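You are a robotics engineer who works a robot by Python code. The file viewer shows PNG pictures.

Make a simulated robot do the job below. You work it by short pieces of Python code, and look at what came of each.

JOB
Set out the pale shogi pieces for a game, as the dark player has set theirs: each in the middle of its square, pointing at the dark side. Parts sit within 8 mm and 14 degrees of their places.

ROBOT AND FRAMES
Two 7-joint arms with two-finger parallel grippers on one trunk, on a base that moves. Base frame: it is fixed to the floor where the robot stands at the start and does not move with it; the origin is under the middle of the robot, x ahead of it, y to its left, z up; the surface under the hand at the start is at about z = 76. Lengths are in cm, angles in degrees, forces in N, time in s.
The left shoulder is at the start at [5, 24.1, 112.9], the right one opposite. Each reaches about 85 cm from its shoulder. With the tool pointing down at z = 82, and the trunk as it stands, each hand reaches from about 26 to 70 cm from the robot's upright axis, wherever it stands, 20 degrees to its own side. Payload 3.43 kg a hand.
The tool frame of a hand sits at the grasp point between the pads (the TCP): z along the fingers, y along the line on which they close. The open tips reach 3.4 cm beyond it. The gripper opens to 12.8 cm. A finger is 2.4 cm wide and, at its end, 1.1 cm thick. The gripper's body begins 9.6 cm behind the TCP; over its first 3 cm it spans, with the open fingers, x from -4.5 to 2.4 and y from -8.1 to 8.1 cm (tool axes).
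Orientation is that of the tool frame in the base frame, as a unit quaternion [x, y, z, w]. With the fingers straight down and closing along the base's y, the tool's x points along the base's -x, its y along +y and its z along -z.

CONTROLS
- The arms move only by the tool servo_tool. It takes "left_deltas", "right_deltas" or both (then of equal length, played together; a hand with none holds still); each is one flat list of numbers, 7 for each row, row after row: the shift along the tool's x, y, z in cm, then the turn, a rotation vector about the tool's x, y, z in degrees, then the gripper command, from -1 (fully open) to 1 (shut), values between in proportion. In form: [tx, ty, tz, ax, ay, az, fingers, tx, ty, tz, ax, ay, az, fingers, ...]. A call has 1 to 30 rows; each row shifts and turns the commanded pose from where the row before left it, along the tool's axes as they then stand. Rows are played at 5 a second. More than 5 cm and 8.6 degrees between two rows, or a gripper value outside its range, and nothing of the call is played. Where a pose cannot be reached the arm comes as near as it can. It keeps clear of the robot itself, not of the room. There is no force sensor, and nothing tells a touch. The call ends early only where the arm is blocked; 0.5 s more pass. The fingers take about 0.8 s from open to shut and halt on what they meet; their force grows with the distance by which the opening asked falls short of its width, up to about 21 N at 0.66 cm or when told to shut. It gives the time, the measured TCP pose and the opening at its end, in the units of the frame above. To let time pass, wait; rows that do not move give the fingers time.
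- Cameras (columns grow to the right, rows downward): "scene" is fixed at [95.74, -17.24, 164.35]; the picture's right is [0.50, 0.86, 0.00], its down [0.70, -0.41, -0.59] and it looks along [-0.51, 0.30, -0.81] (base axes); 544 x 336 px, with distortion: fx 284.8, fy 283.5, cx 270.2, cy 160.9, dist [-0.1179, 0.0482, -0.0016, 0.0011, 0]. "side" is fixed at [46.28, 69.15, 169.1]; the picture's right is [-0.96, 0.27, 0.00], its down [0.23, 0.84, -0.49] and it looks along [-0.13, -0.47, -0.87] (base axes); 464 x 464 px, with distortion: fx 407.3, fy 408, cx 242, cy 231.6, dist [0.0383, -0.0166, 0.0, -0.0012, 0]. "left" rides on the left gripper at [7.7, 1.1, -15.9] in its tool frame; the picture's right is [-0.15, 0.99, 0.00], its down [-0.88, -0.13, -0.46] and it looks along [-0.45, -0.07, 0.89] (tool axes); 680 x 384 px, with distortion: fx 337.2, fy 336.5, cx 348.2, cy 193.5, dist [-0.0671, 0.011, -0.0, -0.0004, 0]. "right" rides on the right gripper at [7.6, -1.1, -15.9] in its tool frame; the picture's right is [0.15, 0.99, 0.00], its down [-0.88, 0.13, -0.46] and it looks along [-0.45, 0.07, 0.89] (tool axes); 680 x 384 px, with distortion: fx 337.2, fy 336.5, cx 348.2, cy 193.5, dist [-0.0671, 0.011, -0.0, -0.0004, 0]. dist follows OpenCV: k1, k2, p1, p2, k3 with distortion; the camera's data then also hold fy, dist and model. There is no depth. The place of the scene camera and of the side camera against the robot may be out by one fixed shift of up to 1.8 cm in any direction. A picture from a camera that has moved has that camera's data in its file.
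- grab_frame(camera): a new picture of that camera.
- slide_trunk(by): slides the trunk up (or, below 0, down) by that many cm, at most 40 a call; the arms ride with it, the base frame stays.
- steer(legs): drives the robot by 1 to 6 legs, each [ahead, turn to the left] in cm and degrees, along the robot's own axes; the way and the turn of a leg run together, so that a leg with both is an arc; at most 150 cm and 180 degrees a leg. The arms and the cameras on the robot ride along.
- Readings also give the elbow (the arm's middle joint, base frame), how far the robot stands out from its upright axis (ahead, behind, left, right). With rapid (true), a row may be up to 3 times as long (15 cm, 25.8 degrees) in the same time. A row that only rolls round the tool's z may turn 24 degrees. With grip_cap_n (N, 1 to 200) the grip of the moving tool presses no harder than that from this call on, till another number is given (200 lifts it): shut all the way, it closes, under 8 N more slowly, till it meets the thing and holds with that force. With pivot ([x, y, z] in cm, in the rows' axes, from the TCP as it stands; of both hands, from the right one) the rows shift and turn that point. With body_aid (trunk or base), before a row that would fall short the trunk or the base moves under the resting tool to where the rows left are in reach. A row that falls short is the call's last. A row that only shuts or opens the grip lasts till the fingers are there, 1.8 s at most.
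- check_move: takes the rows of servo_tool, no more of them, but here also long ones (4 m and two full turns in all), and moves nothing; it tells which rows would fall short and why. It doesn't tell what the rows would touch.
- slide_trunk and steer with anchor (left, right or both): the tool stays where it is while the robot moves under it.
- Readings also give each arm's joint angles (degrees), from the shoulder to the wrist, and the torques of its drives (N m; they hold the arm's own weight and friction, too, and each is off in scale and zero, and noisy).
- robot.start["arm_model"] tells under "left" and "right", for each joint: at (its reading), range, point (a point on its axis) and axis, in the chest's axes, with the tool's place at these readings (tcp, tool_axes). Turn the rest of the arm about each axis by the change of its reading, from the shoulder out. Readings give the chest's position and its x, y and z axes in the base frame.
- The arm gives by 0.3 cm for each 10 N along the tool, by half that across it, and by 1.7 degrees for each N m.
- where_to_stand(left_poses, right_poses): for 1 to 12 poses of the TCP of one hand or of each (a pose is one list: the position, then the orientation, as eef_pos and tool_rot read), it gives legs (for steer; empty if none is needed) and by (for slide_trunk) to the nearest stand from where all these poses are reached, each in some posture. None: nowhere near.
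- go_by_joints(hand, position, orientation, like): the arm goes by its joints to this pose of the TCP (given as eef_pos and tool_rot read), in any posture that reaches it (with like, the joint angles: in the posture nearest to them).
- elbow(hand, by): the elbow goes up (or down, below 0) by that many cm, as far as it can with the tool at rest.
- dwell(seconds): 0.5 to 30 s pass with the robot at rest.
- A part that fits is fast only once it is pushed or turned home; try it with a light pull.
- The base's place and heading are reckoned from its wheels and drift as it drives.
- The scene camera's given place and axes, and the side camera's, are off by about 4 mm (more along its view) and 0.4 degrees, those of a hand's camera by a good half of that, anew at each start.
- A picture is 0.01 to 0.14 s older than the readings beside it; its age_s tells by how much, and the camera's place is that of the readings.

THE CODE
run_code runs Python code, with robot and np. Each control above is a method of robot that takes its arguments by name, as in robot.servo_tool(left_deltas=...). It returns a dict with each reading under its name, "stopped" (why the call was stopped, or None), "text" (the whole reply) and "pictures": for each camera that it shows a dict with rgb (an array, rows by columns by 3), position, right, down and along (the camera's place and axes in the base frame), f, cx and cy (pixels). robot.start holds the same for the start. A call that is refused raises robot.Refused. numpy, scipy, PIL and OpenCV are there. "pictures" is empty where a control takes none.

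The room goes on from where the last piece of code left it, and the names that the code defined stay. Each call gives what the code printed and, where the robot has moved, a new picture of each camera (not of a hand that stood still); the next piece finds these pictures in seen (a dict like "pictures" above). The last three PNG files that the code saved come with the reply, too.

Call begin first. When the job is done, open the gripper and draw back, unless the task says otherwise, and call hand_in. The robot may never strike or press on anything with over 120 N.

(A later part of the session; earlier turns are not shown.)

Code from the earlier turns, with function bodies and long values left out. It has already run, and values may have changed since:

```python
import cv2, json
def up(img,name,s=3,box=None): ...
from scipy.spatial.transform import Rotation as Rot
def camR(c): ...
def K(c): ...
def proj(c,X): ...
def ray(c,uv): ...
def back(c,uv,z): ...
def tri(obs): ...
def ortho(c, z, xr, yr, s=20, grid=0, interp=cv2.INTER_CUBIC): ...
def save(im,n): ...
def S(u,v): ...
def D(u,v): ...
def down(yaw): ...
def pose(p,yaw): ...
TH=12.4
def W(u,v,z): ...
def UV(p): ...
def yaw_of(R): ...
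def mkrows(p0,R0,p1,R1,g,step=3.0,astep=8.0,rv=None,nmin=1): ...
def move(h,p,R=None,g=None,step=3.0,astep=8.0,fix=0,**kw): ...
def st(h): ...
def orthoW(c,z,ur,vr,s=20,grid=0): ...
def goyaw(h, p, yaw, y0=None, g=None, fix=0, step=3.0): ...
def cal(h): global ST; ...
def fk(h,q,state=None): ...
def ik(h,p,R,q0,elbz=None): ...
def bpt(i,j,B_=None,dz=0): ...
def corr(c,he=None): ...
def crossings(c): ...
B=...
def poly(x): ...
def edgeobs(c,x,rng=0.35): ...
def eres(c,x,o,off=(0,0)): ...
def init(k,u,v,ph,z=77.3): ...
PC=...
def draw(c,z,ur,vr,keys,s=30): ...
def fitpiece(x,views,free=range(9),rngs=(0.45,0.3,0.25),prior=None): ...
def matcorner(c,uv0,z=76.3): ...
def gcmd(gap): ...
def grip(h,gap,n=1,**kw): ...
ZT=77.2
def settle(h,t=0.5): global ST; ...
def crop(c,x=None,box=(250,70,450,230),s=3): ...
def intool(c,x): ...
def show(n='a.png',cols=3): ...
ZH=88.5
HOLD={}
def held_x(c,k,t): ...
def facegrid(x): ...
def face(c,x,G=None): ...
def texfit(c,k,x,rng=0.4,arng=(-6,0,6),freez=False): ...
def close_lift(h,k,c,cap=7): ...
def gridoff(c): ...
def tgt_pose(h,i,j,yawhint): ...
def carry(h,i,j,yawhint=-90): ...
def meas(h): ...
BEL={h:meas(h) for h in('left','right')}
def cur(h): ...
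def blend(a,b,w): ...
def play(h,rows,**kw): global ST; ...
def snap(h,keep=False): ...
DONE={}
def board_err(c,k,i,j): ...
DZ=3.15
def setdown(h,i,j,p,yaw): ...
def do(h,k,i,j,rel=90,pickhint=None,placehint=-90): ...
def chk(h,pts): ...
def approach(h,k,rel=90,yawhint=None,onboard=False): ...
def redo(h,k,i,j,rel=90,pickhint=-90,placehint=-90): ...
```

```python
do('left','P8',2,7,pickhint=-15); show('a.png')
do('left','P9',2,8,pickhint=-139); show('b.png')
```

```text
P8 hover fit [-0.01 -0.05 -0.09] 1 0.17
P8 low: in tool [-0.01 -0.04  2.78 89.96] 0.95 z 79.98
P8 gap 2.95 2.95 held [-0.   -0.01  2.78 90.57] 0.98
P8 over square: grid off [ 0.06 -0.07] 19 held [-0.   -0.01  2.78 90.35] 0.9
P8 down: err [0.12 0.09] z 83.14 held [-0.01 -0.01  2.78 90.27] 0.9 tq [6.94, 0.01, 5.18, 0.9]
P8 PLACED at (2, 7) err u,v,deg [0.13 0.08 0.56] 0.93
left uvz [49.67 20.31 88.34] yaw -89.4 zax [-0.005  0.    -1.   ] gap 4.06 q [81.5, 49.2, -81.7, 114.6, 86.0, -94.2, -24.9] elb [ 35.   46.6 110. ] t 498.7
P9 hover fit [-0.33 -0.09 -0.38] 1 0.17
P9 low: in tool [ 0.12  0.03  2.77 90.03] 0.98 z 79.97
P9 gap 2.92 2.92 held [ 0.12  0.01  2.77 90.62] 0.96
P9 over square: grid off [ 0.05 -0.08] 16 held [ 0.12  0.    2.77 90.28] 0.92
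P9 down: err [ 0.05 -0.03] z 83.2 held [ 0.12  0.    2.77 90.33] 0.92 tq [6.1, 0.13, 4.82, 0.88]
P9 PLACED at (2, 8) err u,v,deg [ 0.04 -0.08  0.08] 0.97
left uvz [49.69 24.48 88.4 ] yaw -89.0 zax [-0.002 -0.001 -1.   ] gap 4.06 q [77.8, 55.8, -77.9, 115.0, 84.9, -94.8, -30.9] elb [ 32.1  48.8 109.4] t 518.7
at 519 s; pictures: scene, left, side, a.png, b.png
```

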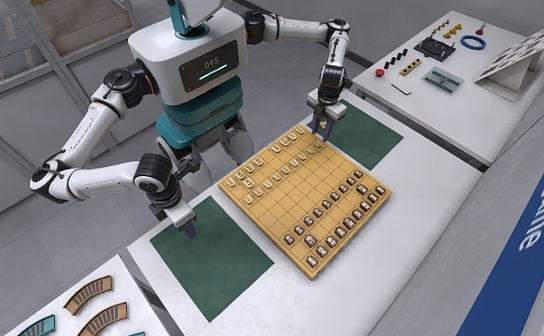

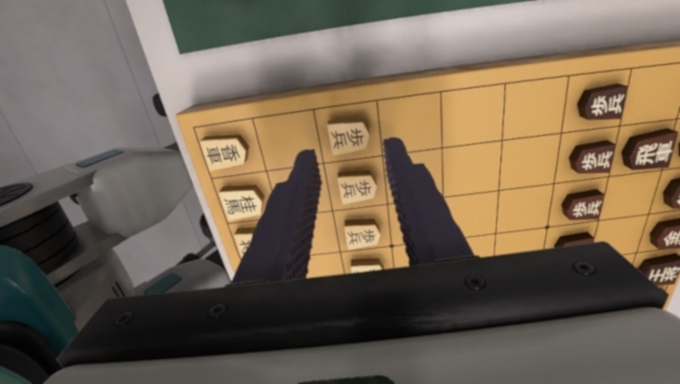

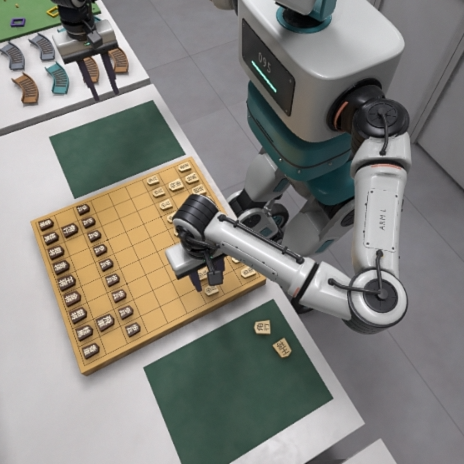

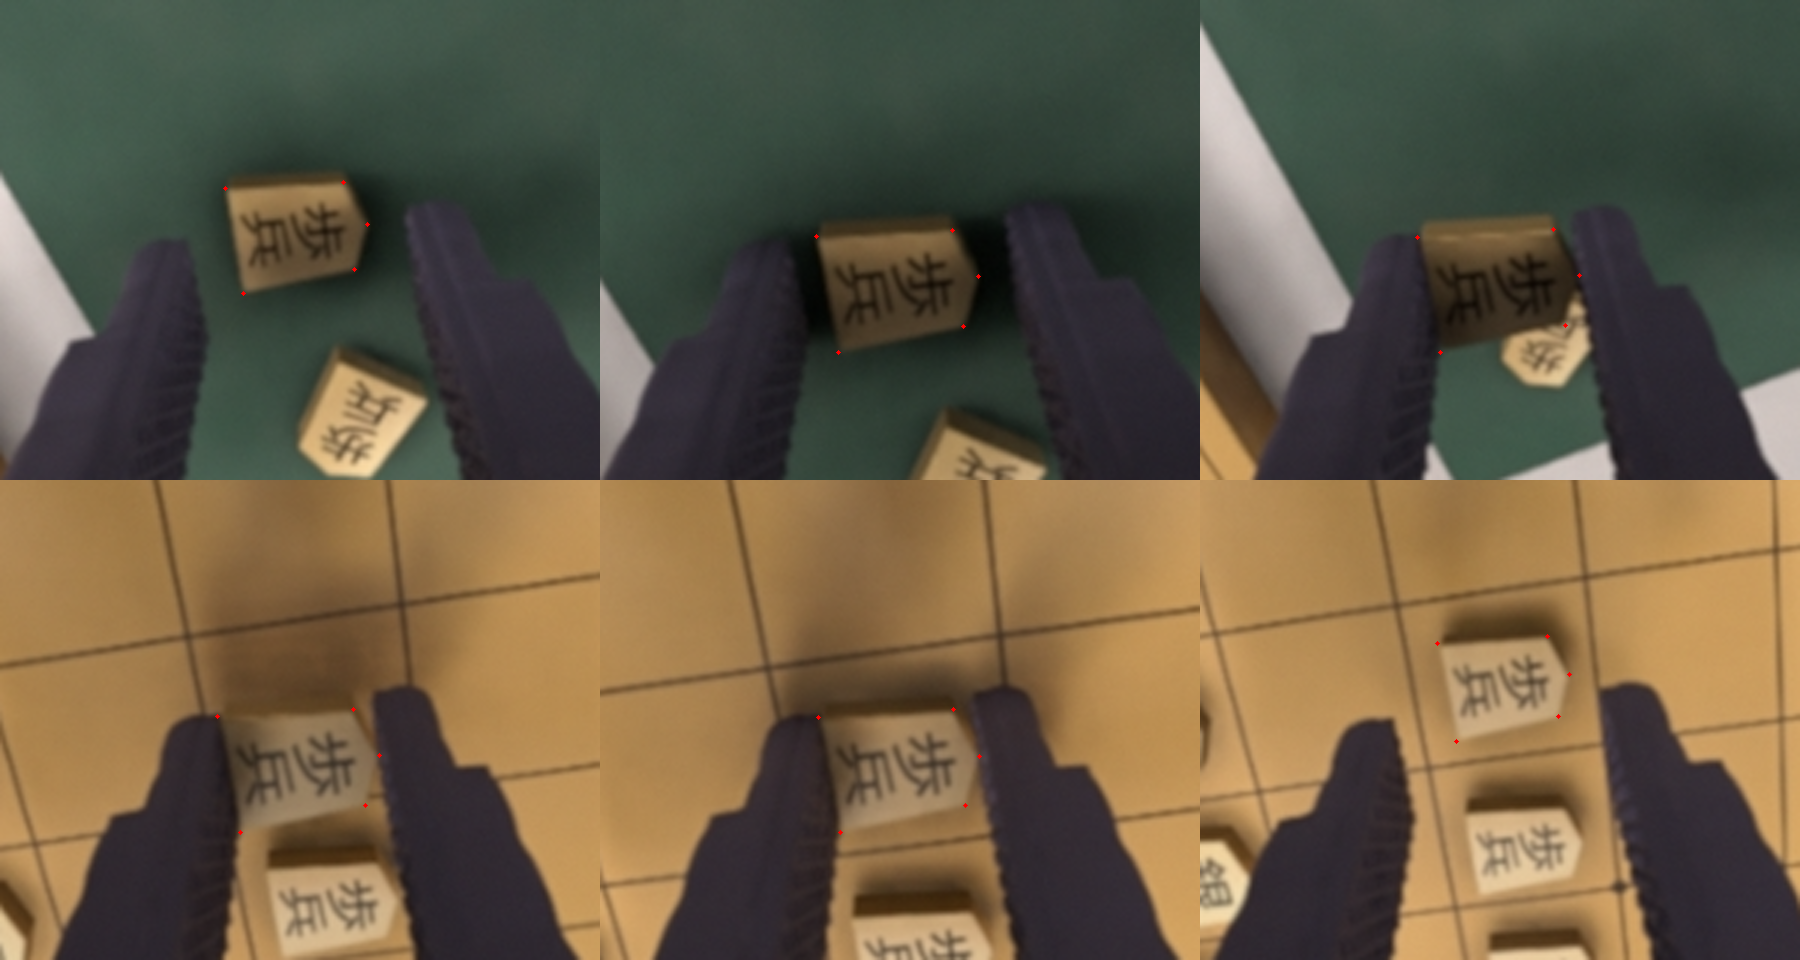

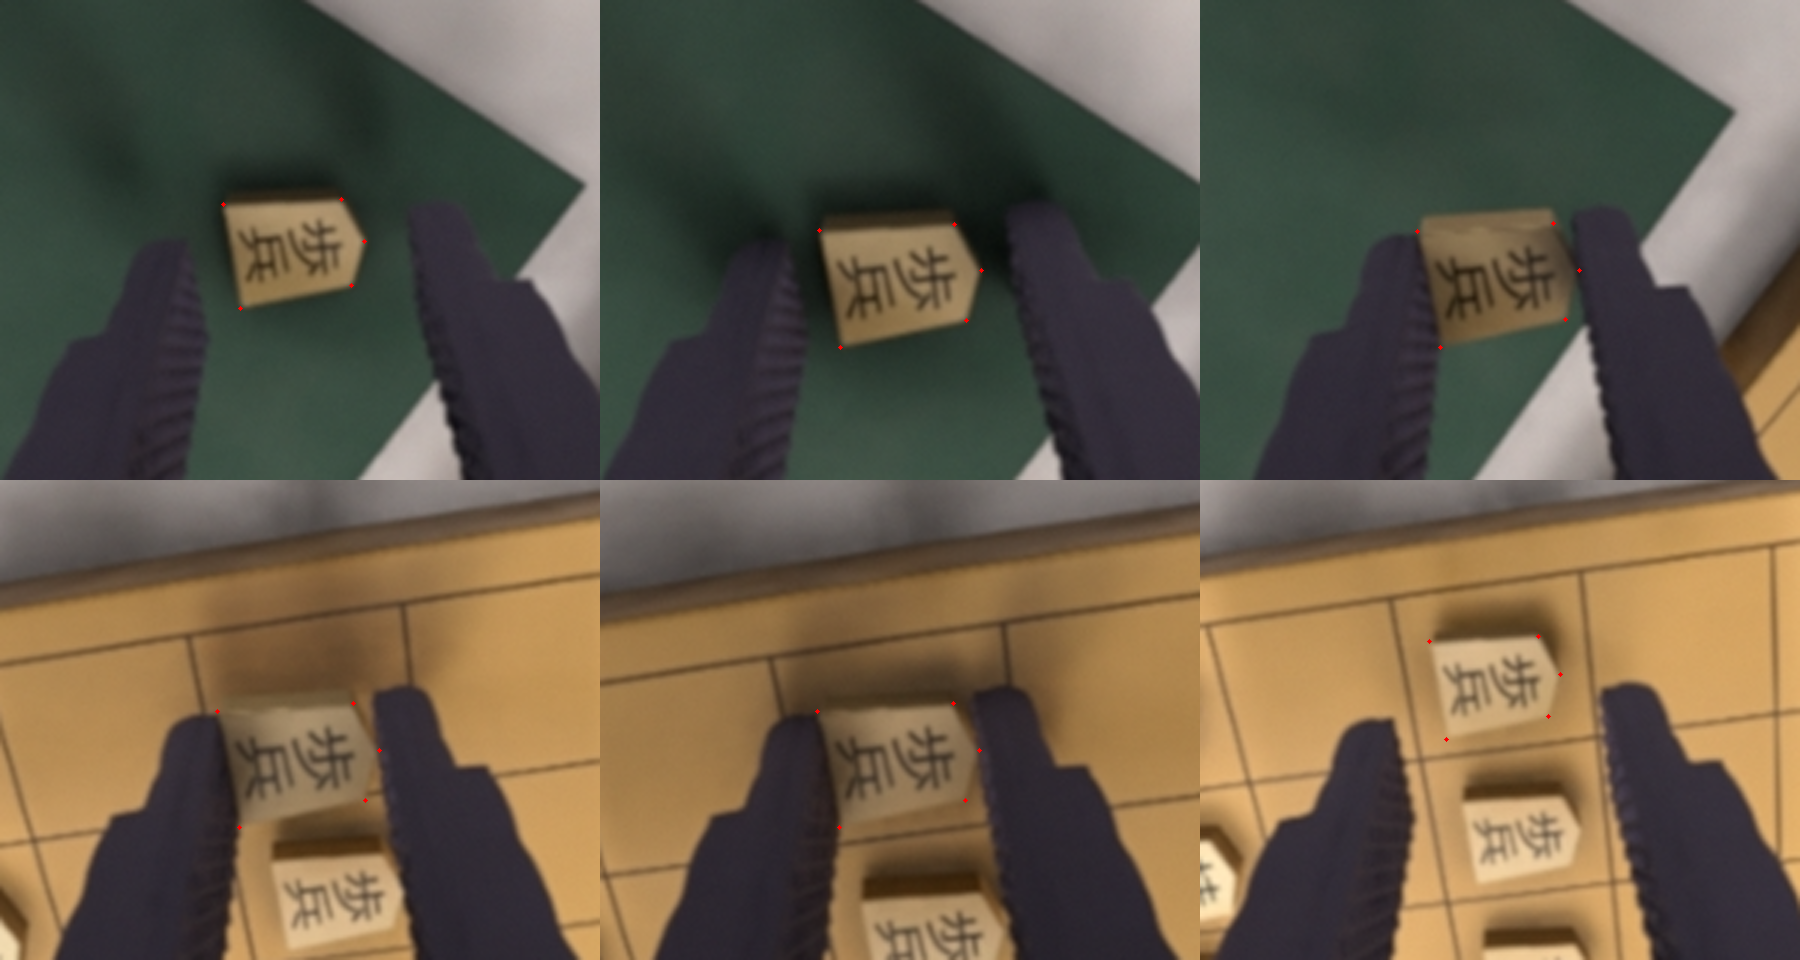

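```python
do('left','B',1,7,rel=0,pickhint=-24,placehint=0); show('a.png')
```

```text
B hover fit [-0.01 -0.01 -0.22] 1 0.15
B low: in tool [-0.29  0.1   2.72 -0.09] 0.98 z 79.92
B gap 3.0 3.0 held [-0.33  0.    2.72  0.73] 0.96
B over square: grid off [ 0.04 -0.04] 26 held [-0.33  0.01  2.72  0.75] 0.94
B down: err [0.03 0.01] z 83.18 held [-0.33  0.    2.72  0.74] 0.96 tq [6.17, 0.84, 4.62, 0.88]
B PLACED at (1, 7) err u,v,deg [0.08 0.   0.25] 0.96
left uvz [44.58 20.25 88.49] yaw 0.3 zax [-0.002 -0.003 -1.   ] gap 4.1 q [74.4, 52.9, -74.5, 126.2, 84.3, -97.6, 71.7] elb [ 33.3  47.9 108.3] t 538.3
at 538 s; pictures: scene, left, side, a.png
```

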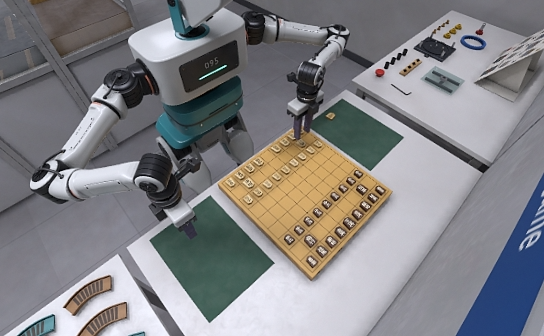

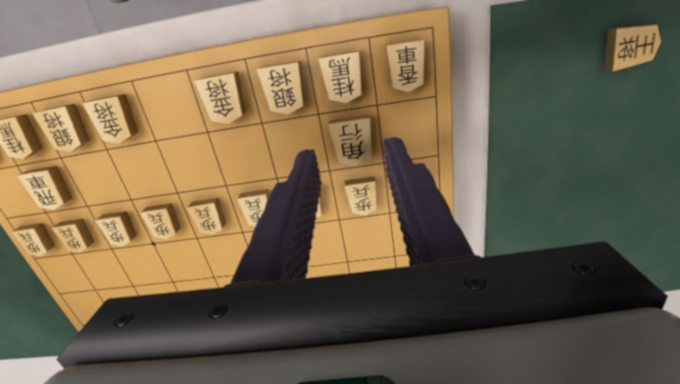

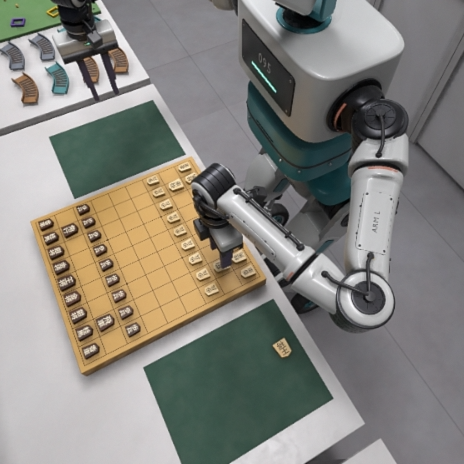

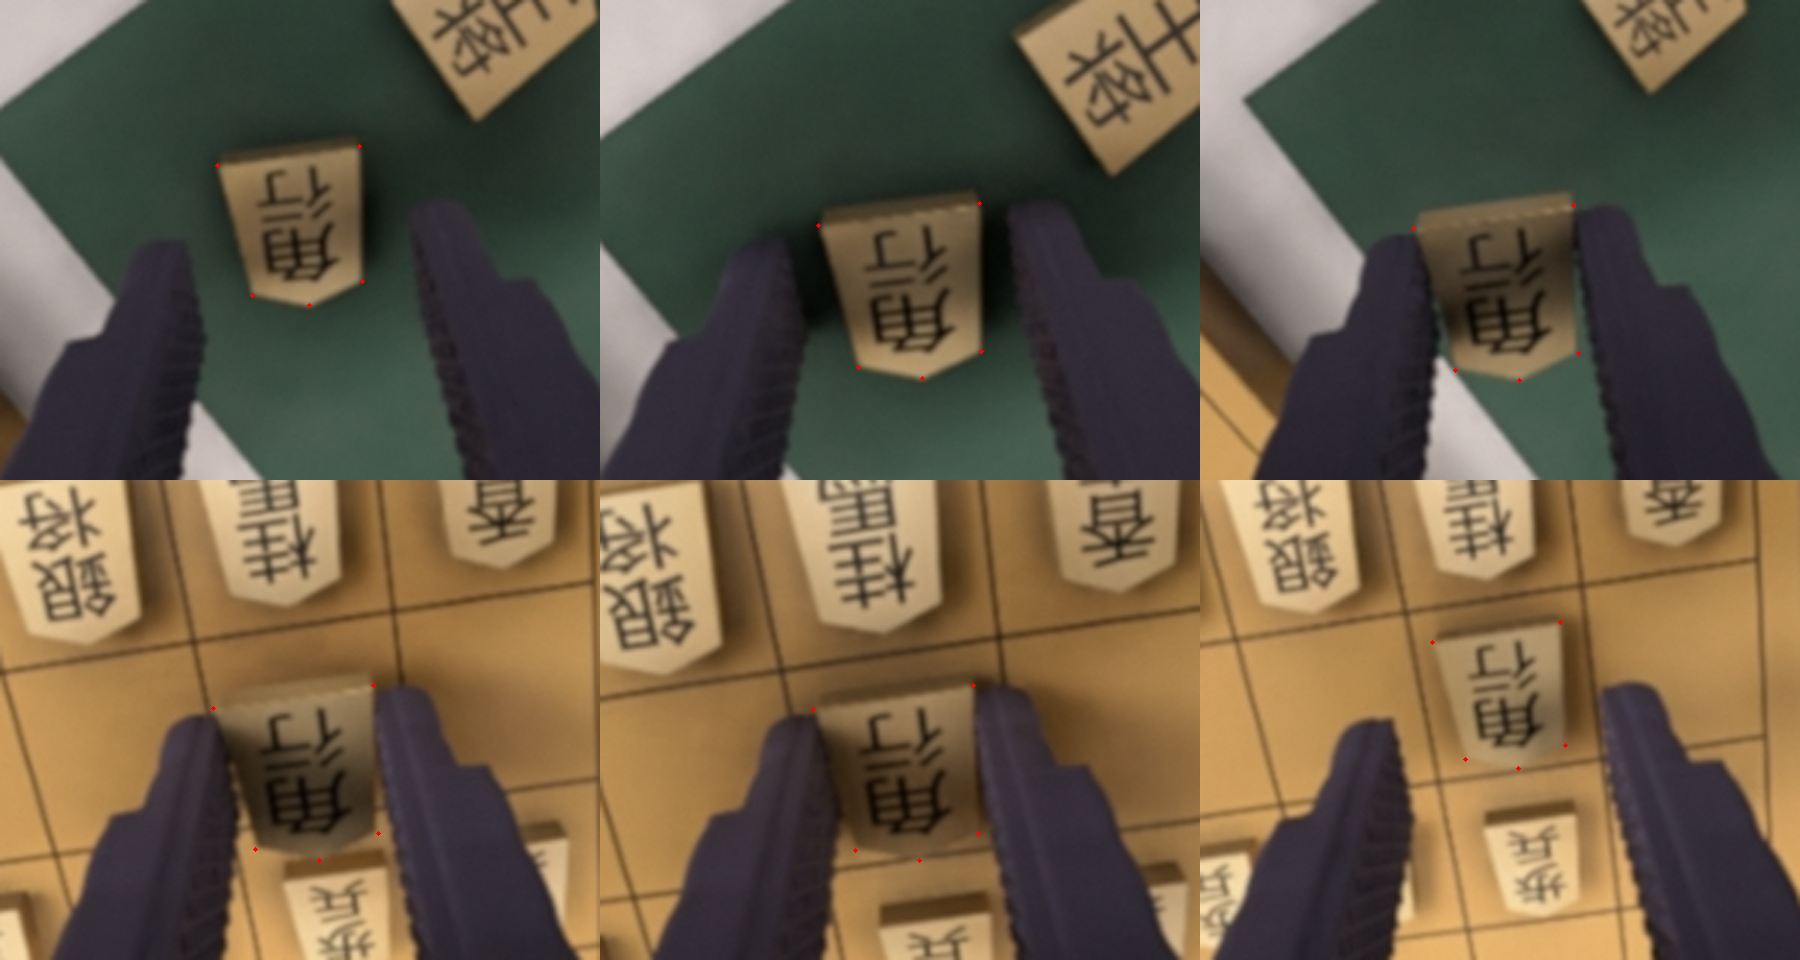

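```python
h='left'
c=approach(h,'K',90,5); st(h); close_lift(h,'K',c); st(h)
p,yaw=tgt_pose(h,0,4,-90)
chk(h,[([p[0],p[1],ZH],yaw),([p[0],p[1],83],yaw)])
show('a.png')
```

```text
K hover fit [0.03 0.09 0.49] 1 0.61
K low: in tool [ 0.05 -0.12  2.7  90.13] 0.98 z 79.9
left uvz [41.02 43.44 79.9 ] yaw 5.4 zax [ 0.002 -0.001 -1.   ] gap 5.07 q [57.9, 91.1, -77.4, 118.2, 81.1, -72.4, 33.6] elb [ 14.7  55.1 112.9] t 544.5
K gap 3.65 3.65 held [ 0.08  0.    2.7  91.24] 0.98
left uvz [40.91 43.42 88.5 ] yaw 5.4 zax [ 0.002 -0.001 -1.   ] gap 3.65 q [65.3, 94.7, -67.7, 121.5, 90.5, -86.8, 32.3] elb [ 13.1  55.2 113.7] t 549.2
11 every row is in reach
at 549 s; pictures: scene, left, side, a.png
```

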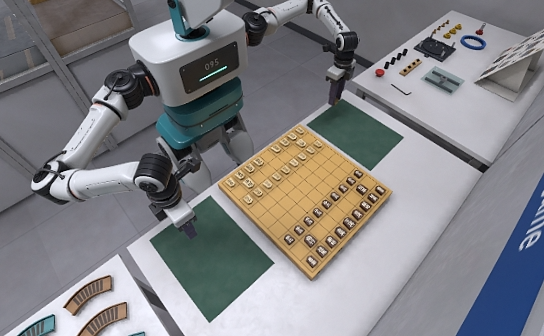

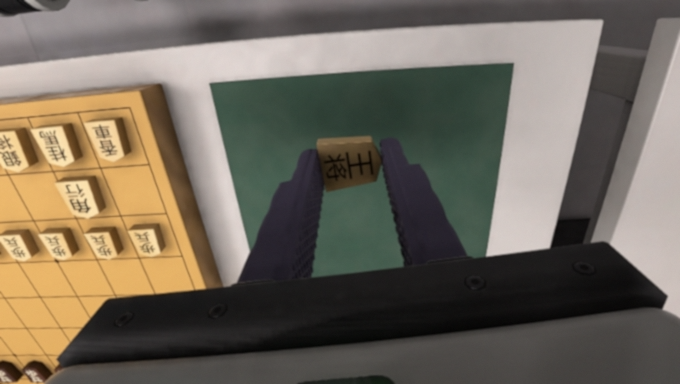

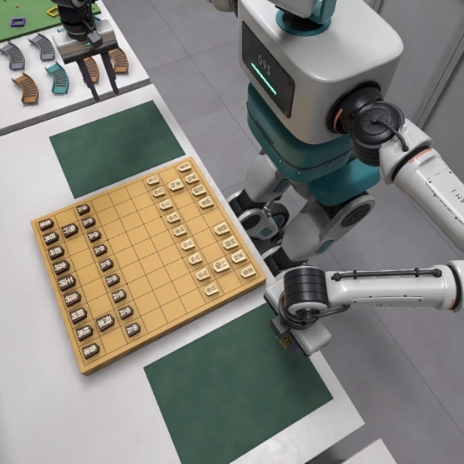

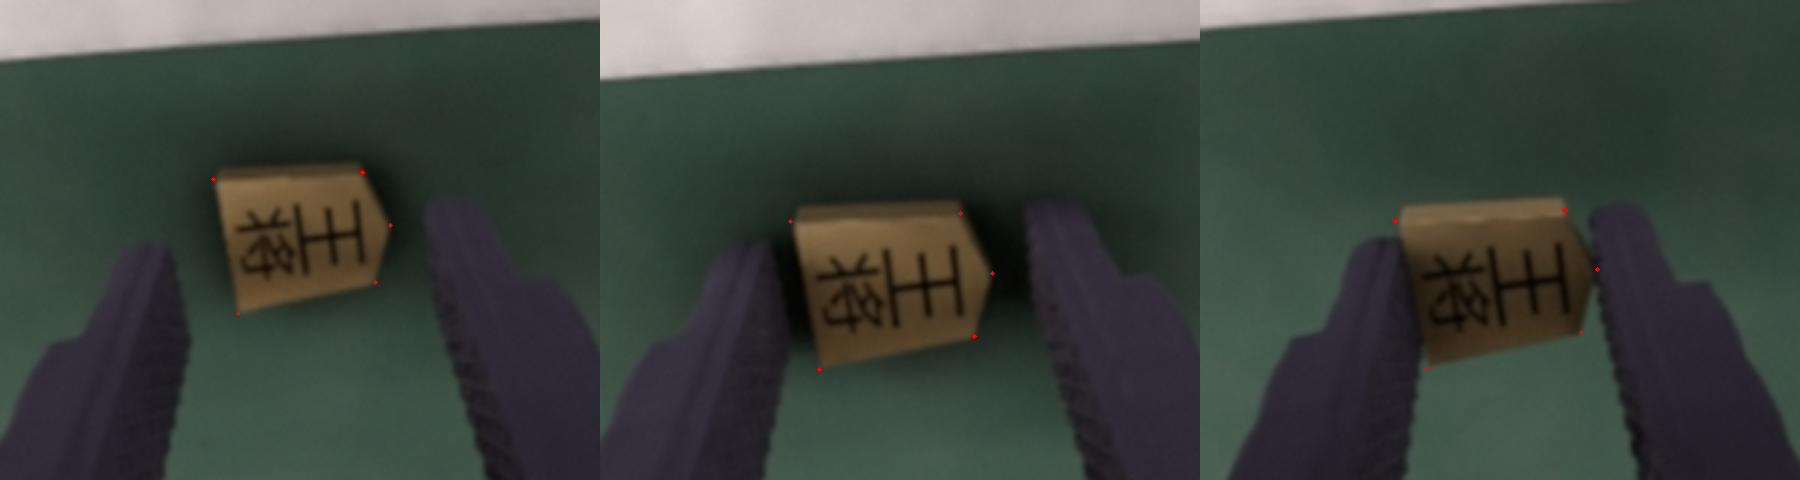

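```python
goyaw(h,W(48,36,91),-20,step=1.5); st(h)
goyaw(h,W(44,12,91),-90,step=2.5)
p,yaw=carry(h,0,4,-90); setdown(h,0,4,p,yaw); st(h); show('a.png')
```

```text
left uvz [48.05 35.98 90.97] yaw -19.9 zax [-0.003  0.    -1.   ] gap 3.65 q [72.3, 73.3, -67.4, 114.0, 87.9, -97.5, 19.4] elb [ 23.8  53.4 111. ] t 551.2
K over square: grid off [-0.   -0.03] 11 held [ 0.08  0.    2.7  91.17] 0.92
K down: err [ 0.08 -0.05] z 83.11 held [ 0.08  0.01  2.7  91.17] 0.93 tq [6.69, -0.83, 4.5, 1.34]
K PLACED at (0, 4) err u,v,deg [ 0.05 -0.09 -0.05] 0.97
left uvz [40.48  6.79 88.47] yaw -89.8 zax [-0.001 -0.005 -1.   ] gap 4.76 q [77.0, 26.8, -78.9, 124.5, 83.4, -100.4, 6.1] elb [ 41.5  36.5 106.7] t 561.4
at 561 s; pictures: scene, left, side, a.png
```

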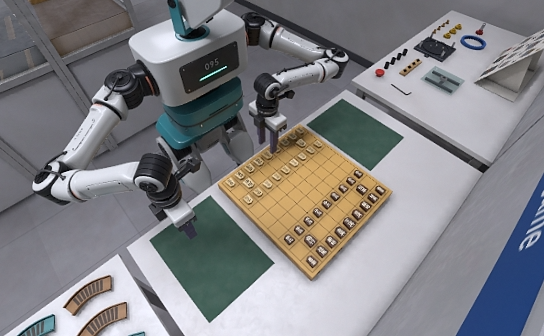

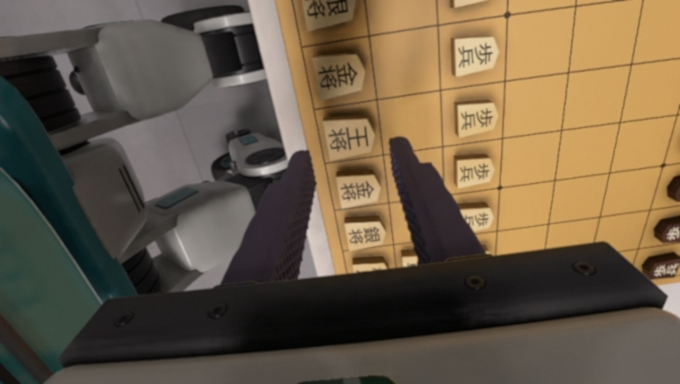

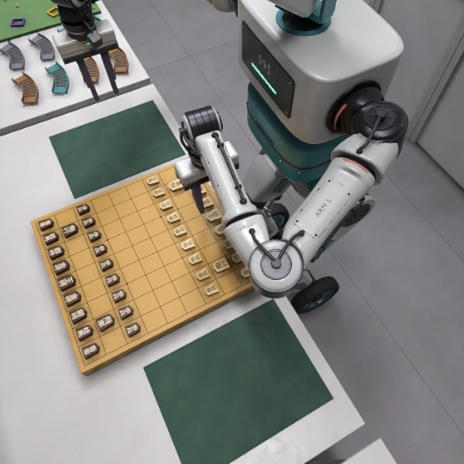

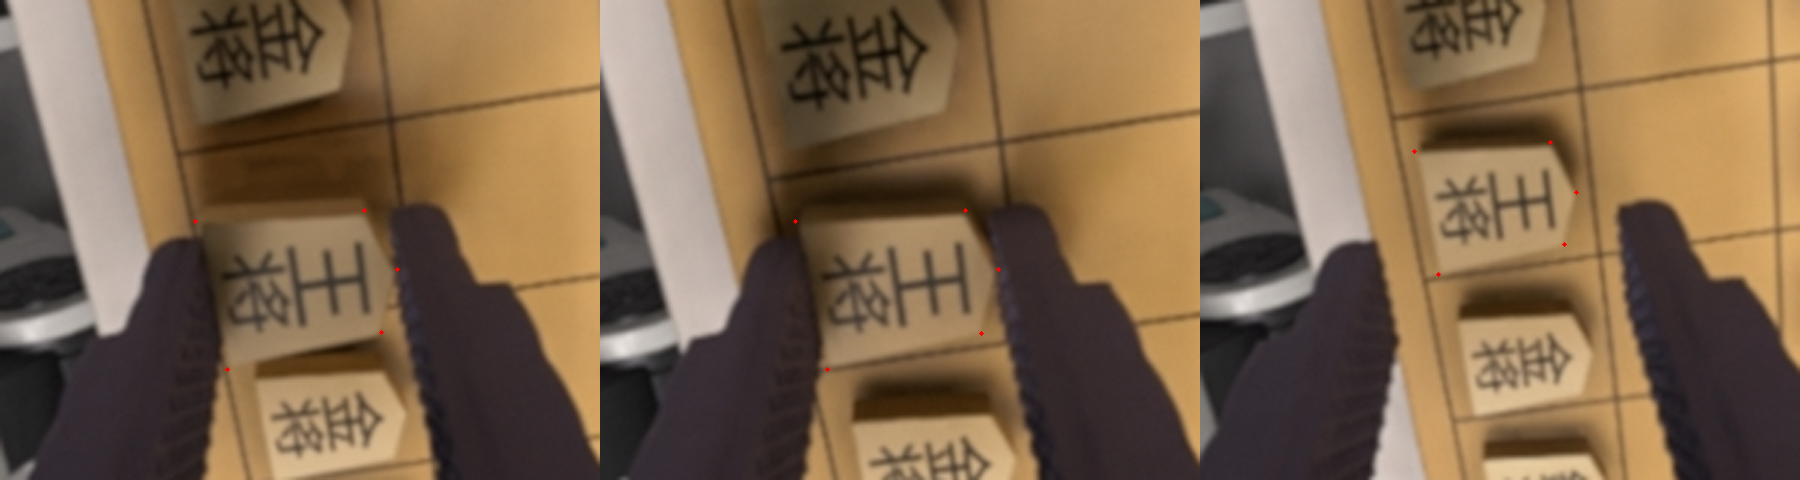

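```python
h='left'
goyaw(h,W(44,9,94),-90,step=2)
goyaw(h,W(55,8,96),0,g=-1,step=2.5)
move(h,W(56,8,95),down(TH)*Rot.from_euler('y',18,degrees=True),step=2); settle(h); st(h); f1=corr(snap(h))
worst=0
for k,(i,j,e0) in sorted(DONE.items(),key=lambda a:a[1][:2]):
    y,e,sco=board_err(f1,k,i,j); print(k,(i,j),e.round(2),round(sco,2))
im=orthoW(f1,B[2]+0.92,(35,57),(-16,30),32)
for i in range(3):
    for j in range(9):
        q=UV(bpt(i+.5,j+.5)); cv2.circle(im,(int((30-q[1])*32),int((57-q[0])*32)),3,(255,0,0),-1)
save(im,'a.png')
goyaw(h,W(62,8,96),0,step=2); settle(h); st(h); f2=corr(snap(h))
move(h,W(64,8,97),down(TH)*Rot.from_euler('y',-12,degrees=True),step=2); settle(h); f3=corr(snap(h))
save(orthoW(f3,B[2]+0.92,(60,84),(-16,30),32)[::-1,::-1].copy(),'b.png')
```

```text
left uvz [55.99  7.96 95.02] yaw -0.1 zax [-0.303 -0.066 -0.951] gap 12.76 q [91.9, 15.6, -85.4, 69.7, 104.9, -105.8, 56.5] elb [ 44.1  30.7 114.9] t 567.3
L2 (0, 0) [ 0.17 -0.14  0.28] 0.89
N1 (0, 1) [ 0.01 -0.11 -0.3 ] 0.96
S2 (0, 2) [ 0.23 -0.14 -6.76] 0.31
G1 (0, 3) [ 0.08 -0.12  3.8 ] 0.2
K (0, 4) [ 0.29  0.01 -9.82] 0.21
G2 (0, 5) [-0.09 -0.66 16.25] 0.23
S1 (0, 6) [0.66 0.61 1.05] 0.16
N2 (0, 7) [-0.54 -0.63 -6.  ] 0.0
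L1 (0, 8) [-0.54 -0.63 -6.  ] 0.0
R (1, 1) [ 0.   -0.1  -0.09] 0.94
B (1, 7) [-0.06  0.06  0.2 ] 0.95
P4 (2, 0) [ 0.11 -0.08 -0.27] 0.9
P5 (2, 1) [ 0.24 -0.15  0.43] 0.94
P3 (2, 2) [0.11 0.02 0.48] 0.89
P2 (2, 3) [-0.05  0.1   0.36] 0.9
P1 (2, 4) [0.06 0.   0.67] 0.95
P6 (2, 5) [-0.07  0.06 -0.01] 0.94
P7 (2, 6) [-0.04  0.   -0.32] 0.93
P8 (2, 7) [0.1 0.2 0.7] 0.9
P9 (2, 8) [0.   0.08 0.07] 0.93
left uvz [61.98  8.   96.01] yaw -0.0 zax [-0.     0.001 -1.   ] gap 12.76 q [95.2, 17.1, -86.2, 73.3, 93.1, -96.7, 56.2] elb [ 43.8  31.6 116.5] t 569.2
at 571 s; pictures: scene, left, side, a.png, b.png
```

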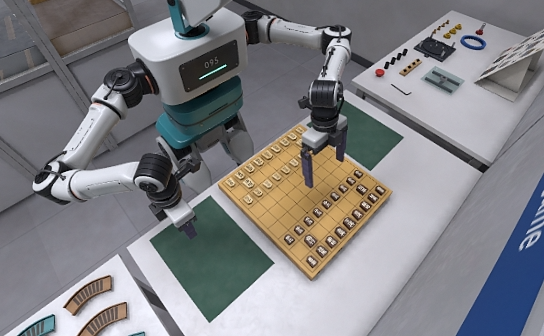

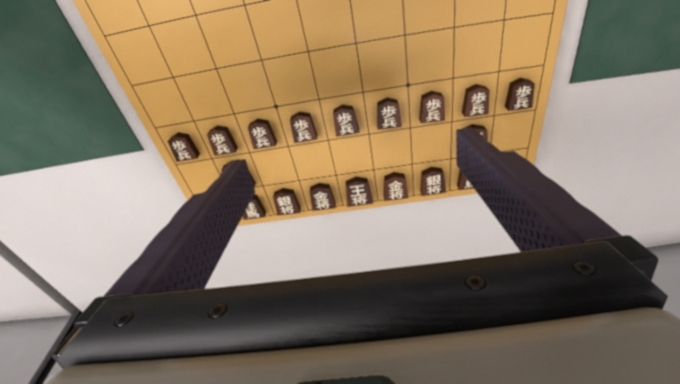

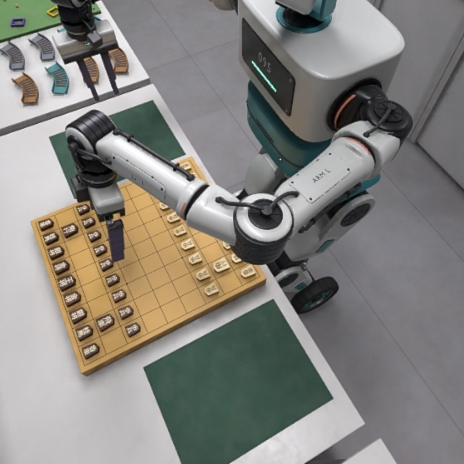

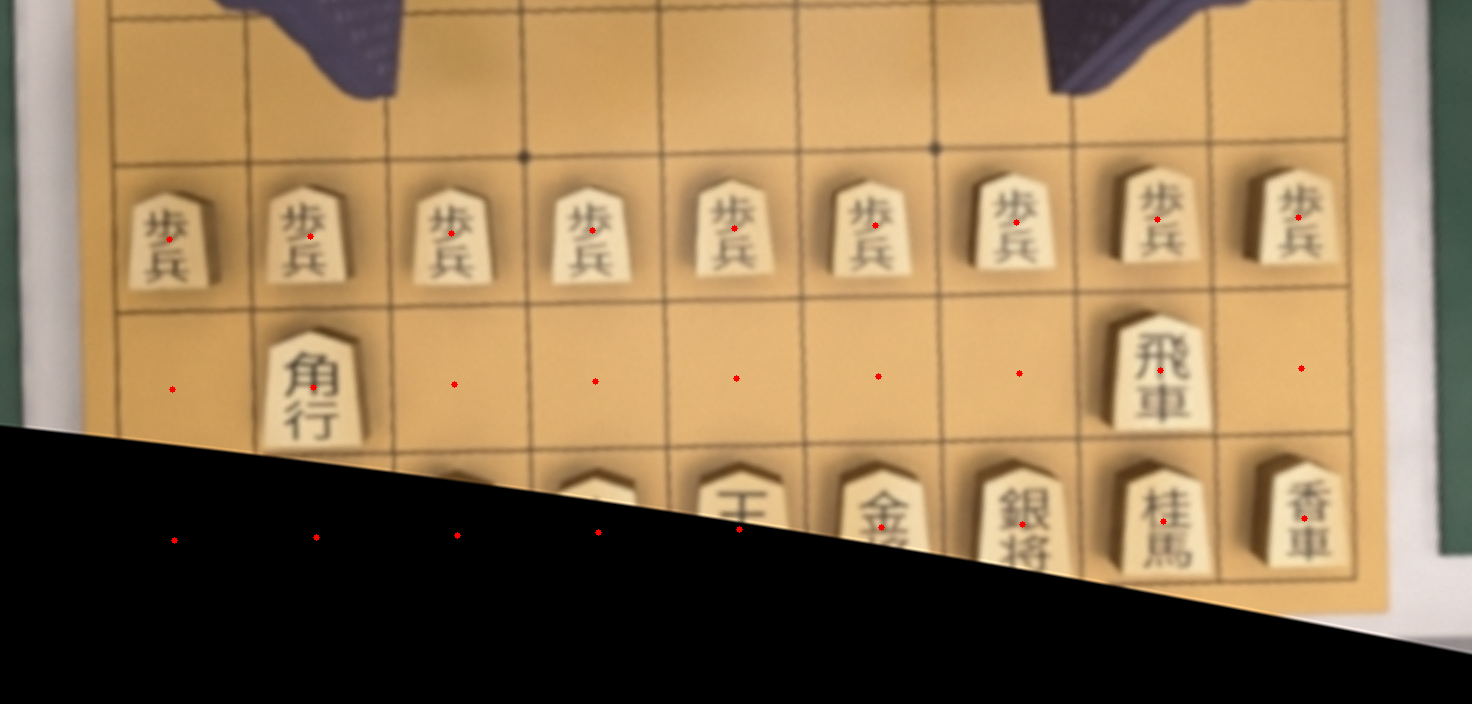

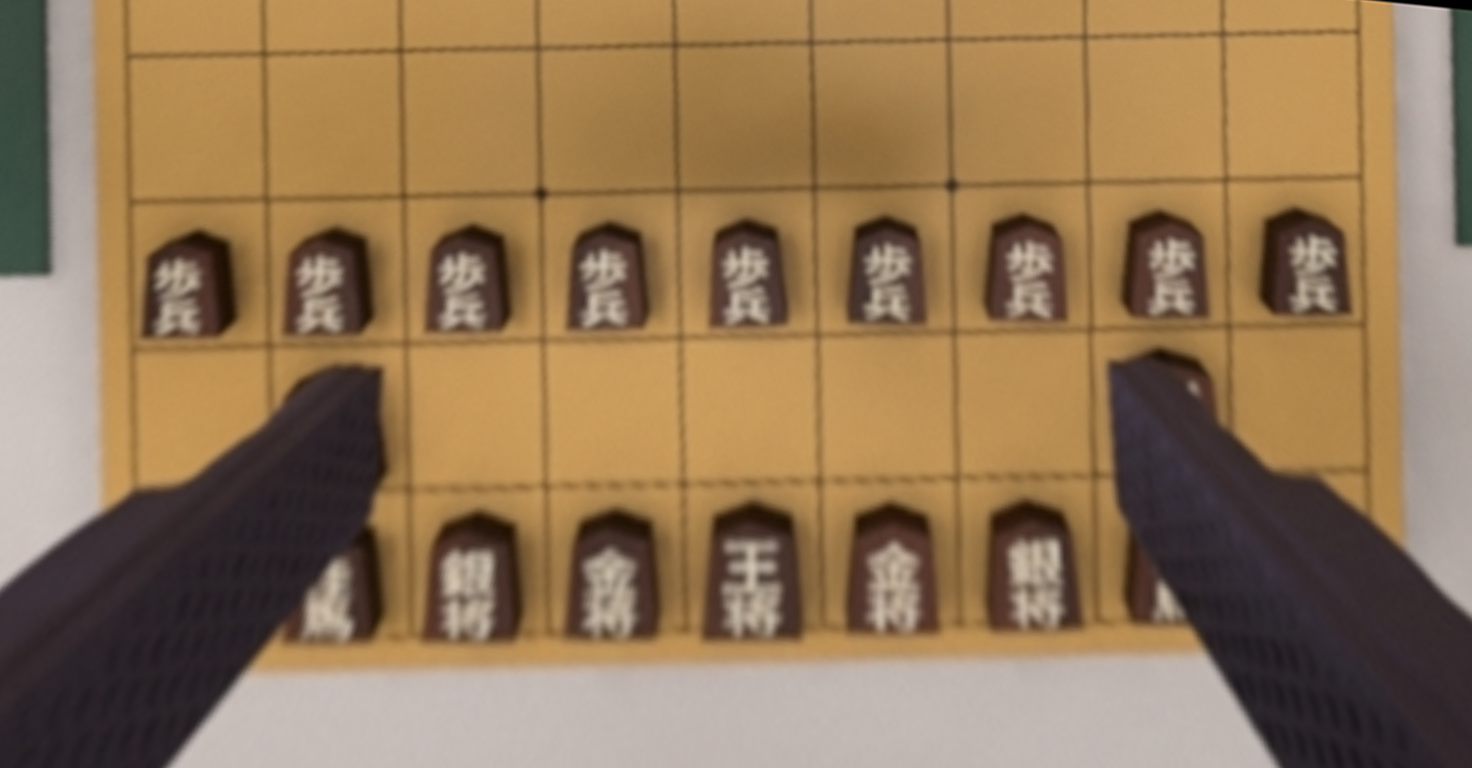

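```python
h='left'
goyaw(h,W(50,9,96),0,step=2)
move(h,W(47,9,95),down(TH)*Rot.from_euler('y',10,degrees=True),step=2); settle(h); st(h); f1=corr(snap(h))
for k,(i,j,e0) in sorted(DONE.items(),key=lambda a:a[1][:2]):
    if i<2: y,e,sco=board_err(f1,k,i,j); print(k,(i,j),e.round(2),round(sco,2))
im=orthoW(f1,B[2]+0.92,(35,57),(-16,30),32)
for i in range(3):
    for j in range(9):
        q=UV(bpt(i+.5,j+.5)); cv2.circle(im,(int((30-q[1])*32),int((57-q[0])*32)),3,(255,0,0),-1)
save(im,'a.png')
goyaw(h,W(47,42,101),0,step=2.5); st(h)
goyaw('right',W(47,-32,101),-30,g=-1,step=2.5); settle(h); st('right')
c=snap('side'); save(orthoW(c,B[2]+0.9,(32,86),(-22,36),20),'b.png')
c=snap('scene'); up(c['rgb'],'c.png',3)
```

```text
left uvz [46.98  8.97 94.99] yaw -0.1 zax [-0.169 -0.035 -0.985] gap 12.76 q [92.6, 28.2, -84.2, 104.1, 103.6, -98.7, 77.2] elb [ 41.9  37.3 114.9] t 573.9
L2 (0, 0) [ 0.18 -0.14  0.09] 0.9
N1 (0, 1) [ 0.03 -0.11 -0.4 ] 0.96
S2 (0, 2) [ 0.08 -0.08  0.25] 0.9
G1 (0, 3) [ 0.11 -0.09  0.01] 0.94
K (0, 4) [ 0.07 -0.05 -0.04] 0.95
G2 (0, 5) [ 0.06  0.09 -0.27] 0.91
S1 (0, 6) [ 0.08  0.23 -0.51] 0.94
N2 (0, 7) [-0.    0.11  0.61] 0.94
L1 (0, 8) [-0.1   0.21 -0.92] 0.95
R (1, 1) [ 0.03 -0.1  -0.45] 0.93
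B (1, 7) [ 0.03  0.08 -0.08] 0.94
left uvz [ 46.95  42.04 100.96] yaw 0.0 zax [ 0.001  0.001 -1.   ] gap 12.76 q [96.9, 79.0, -76.9, 107.5, 97.5, -108.4, 29.7] elb [ 21.3  54.2 114.5] t 577.0
right uvz [ 47.   -31.96 101.01] yaw -30.0 zax [ 0.001 -0.001 -1.   ] gap 12.78 q [85.6, 67.7, -63.3, 116.3, -81.3, 111.0, -99.7] elb [ 27.9 -52.2 113.6] t 579.6
at 580 s; pictures: scene, right, left, side, a.png, b.png, c.png
```

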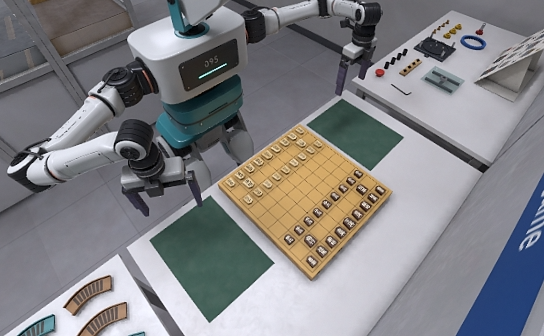

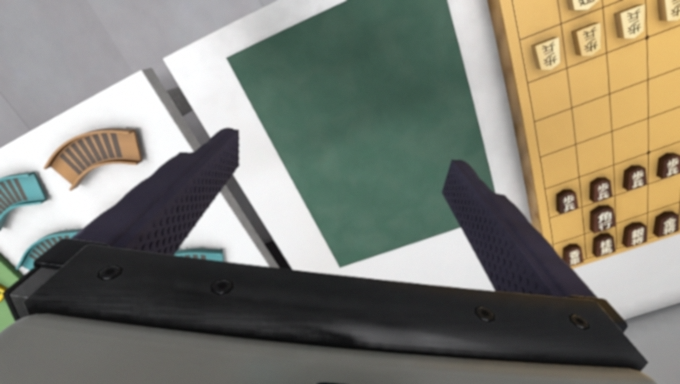

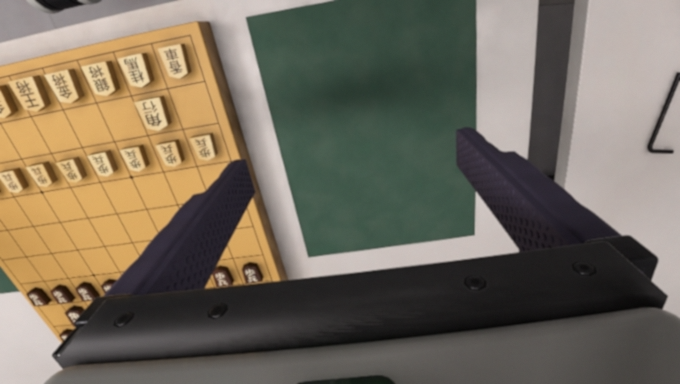

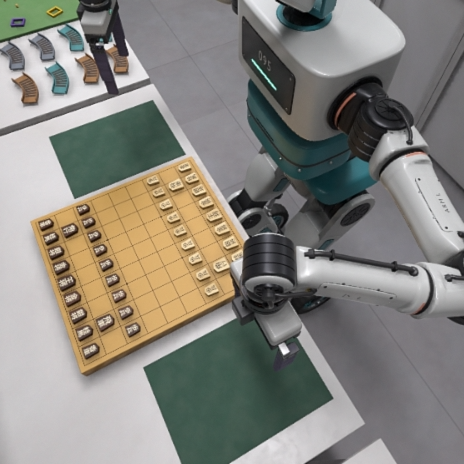

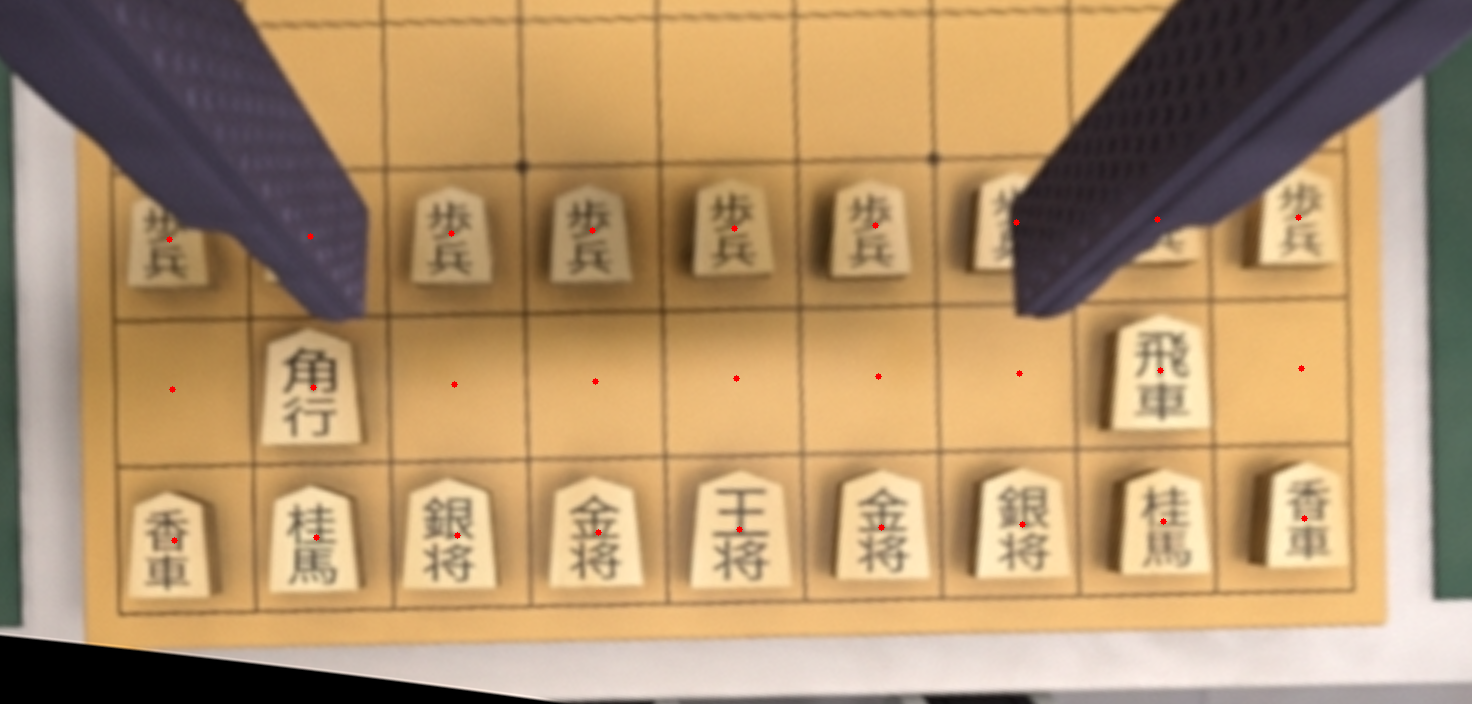

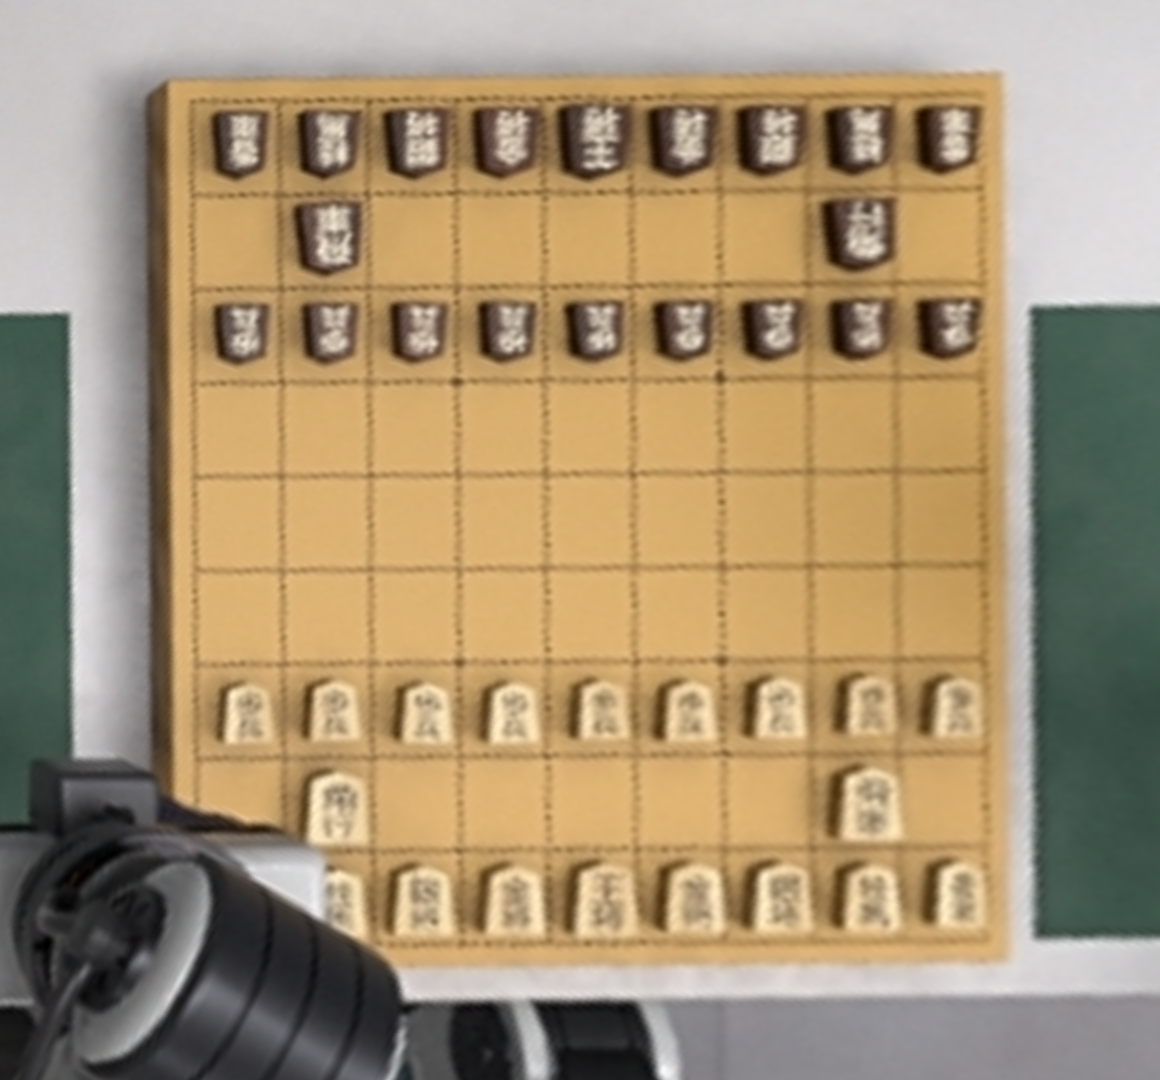

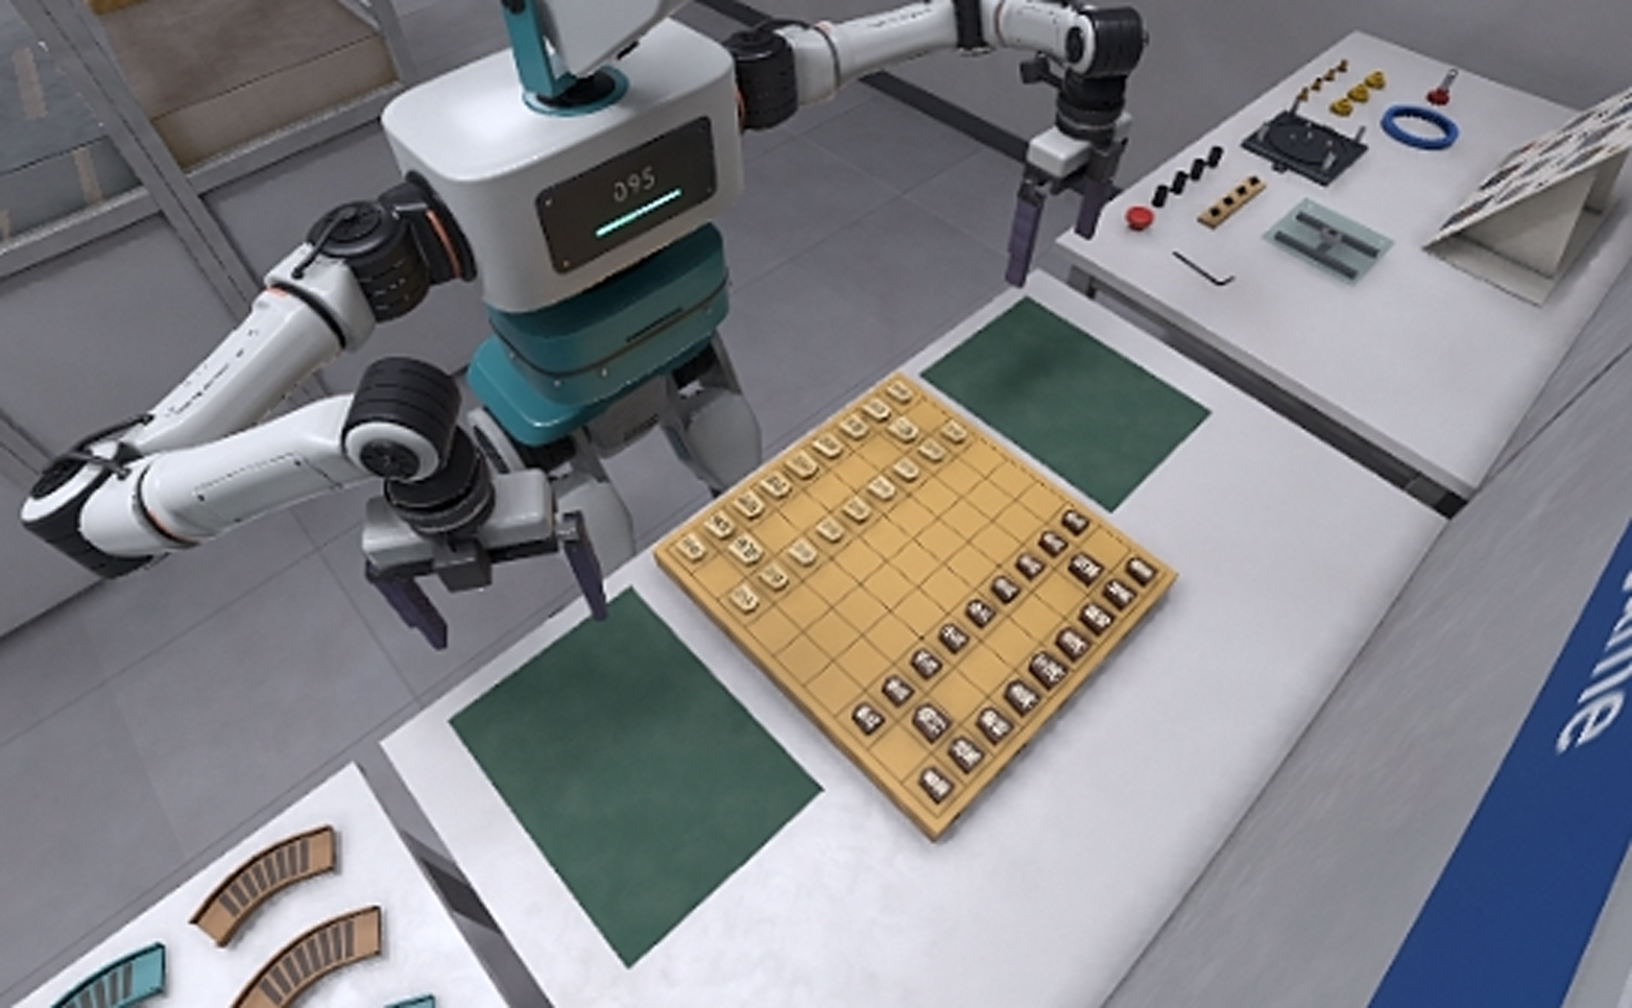

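Request:
hand_in()

```text
Handed in.
```

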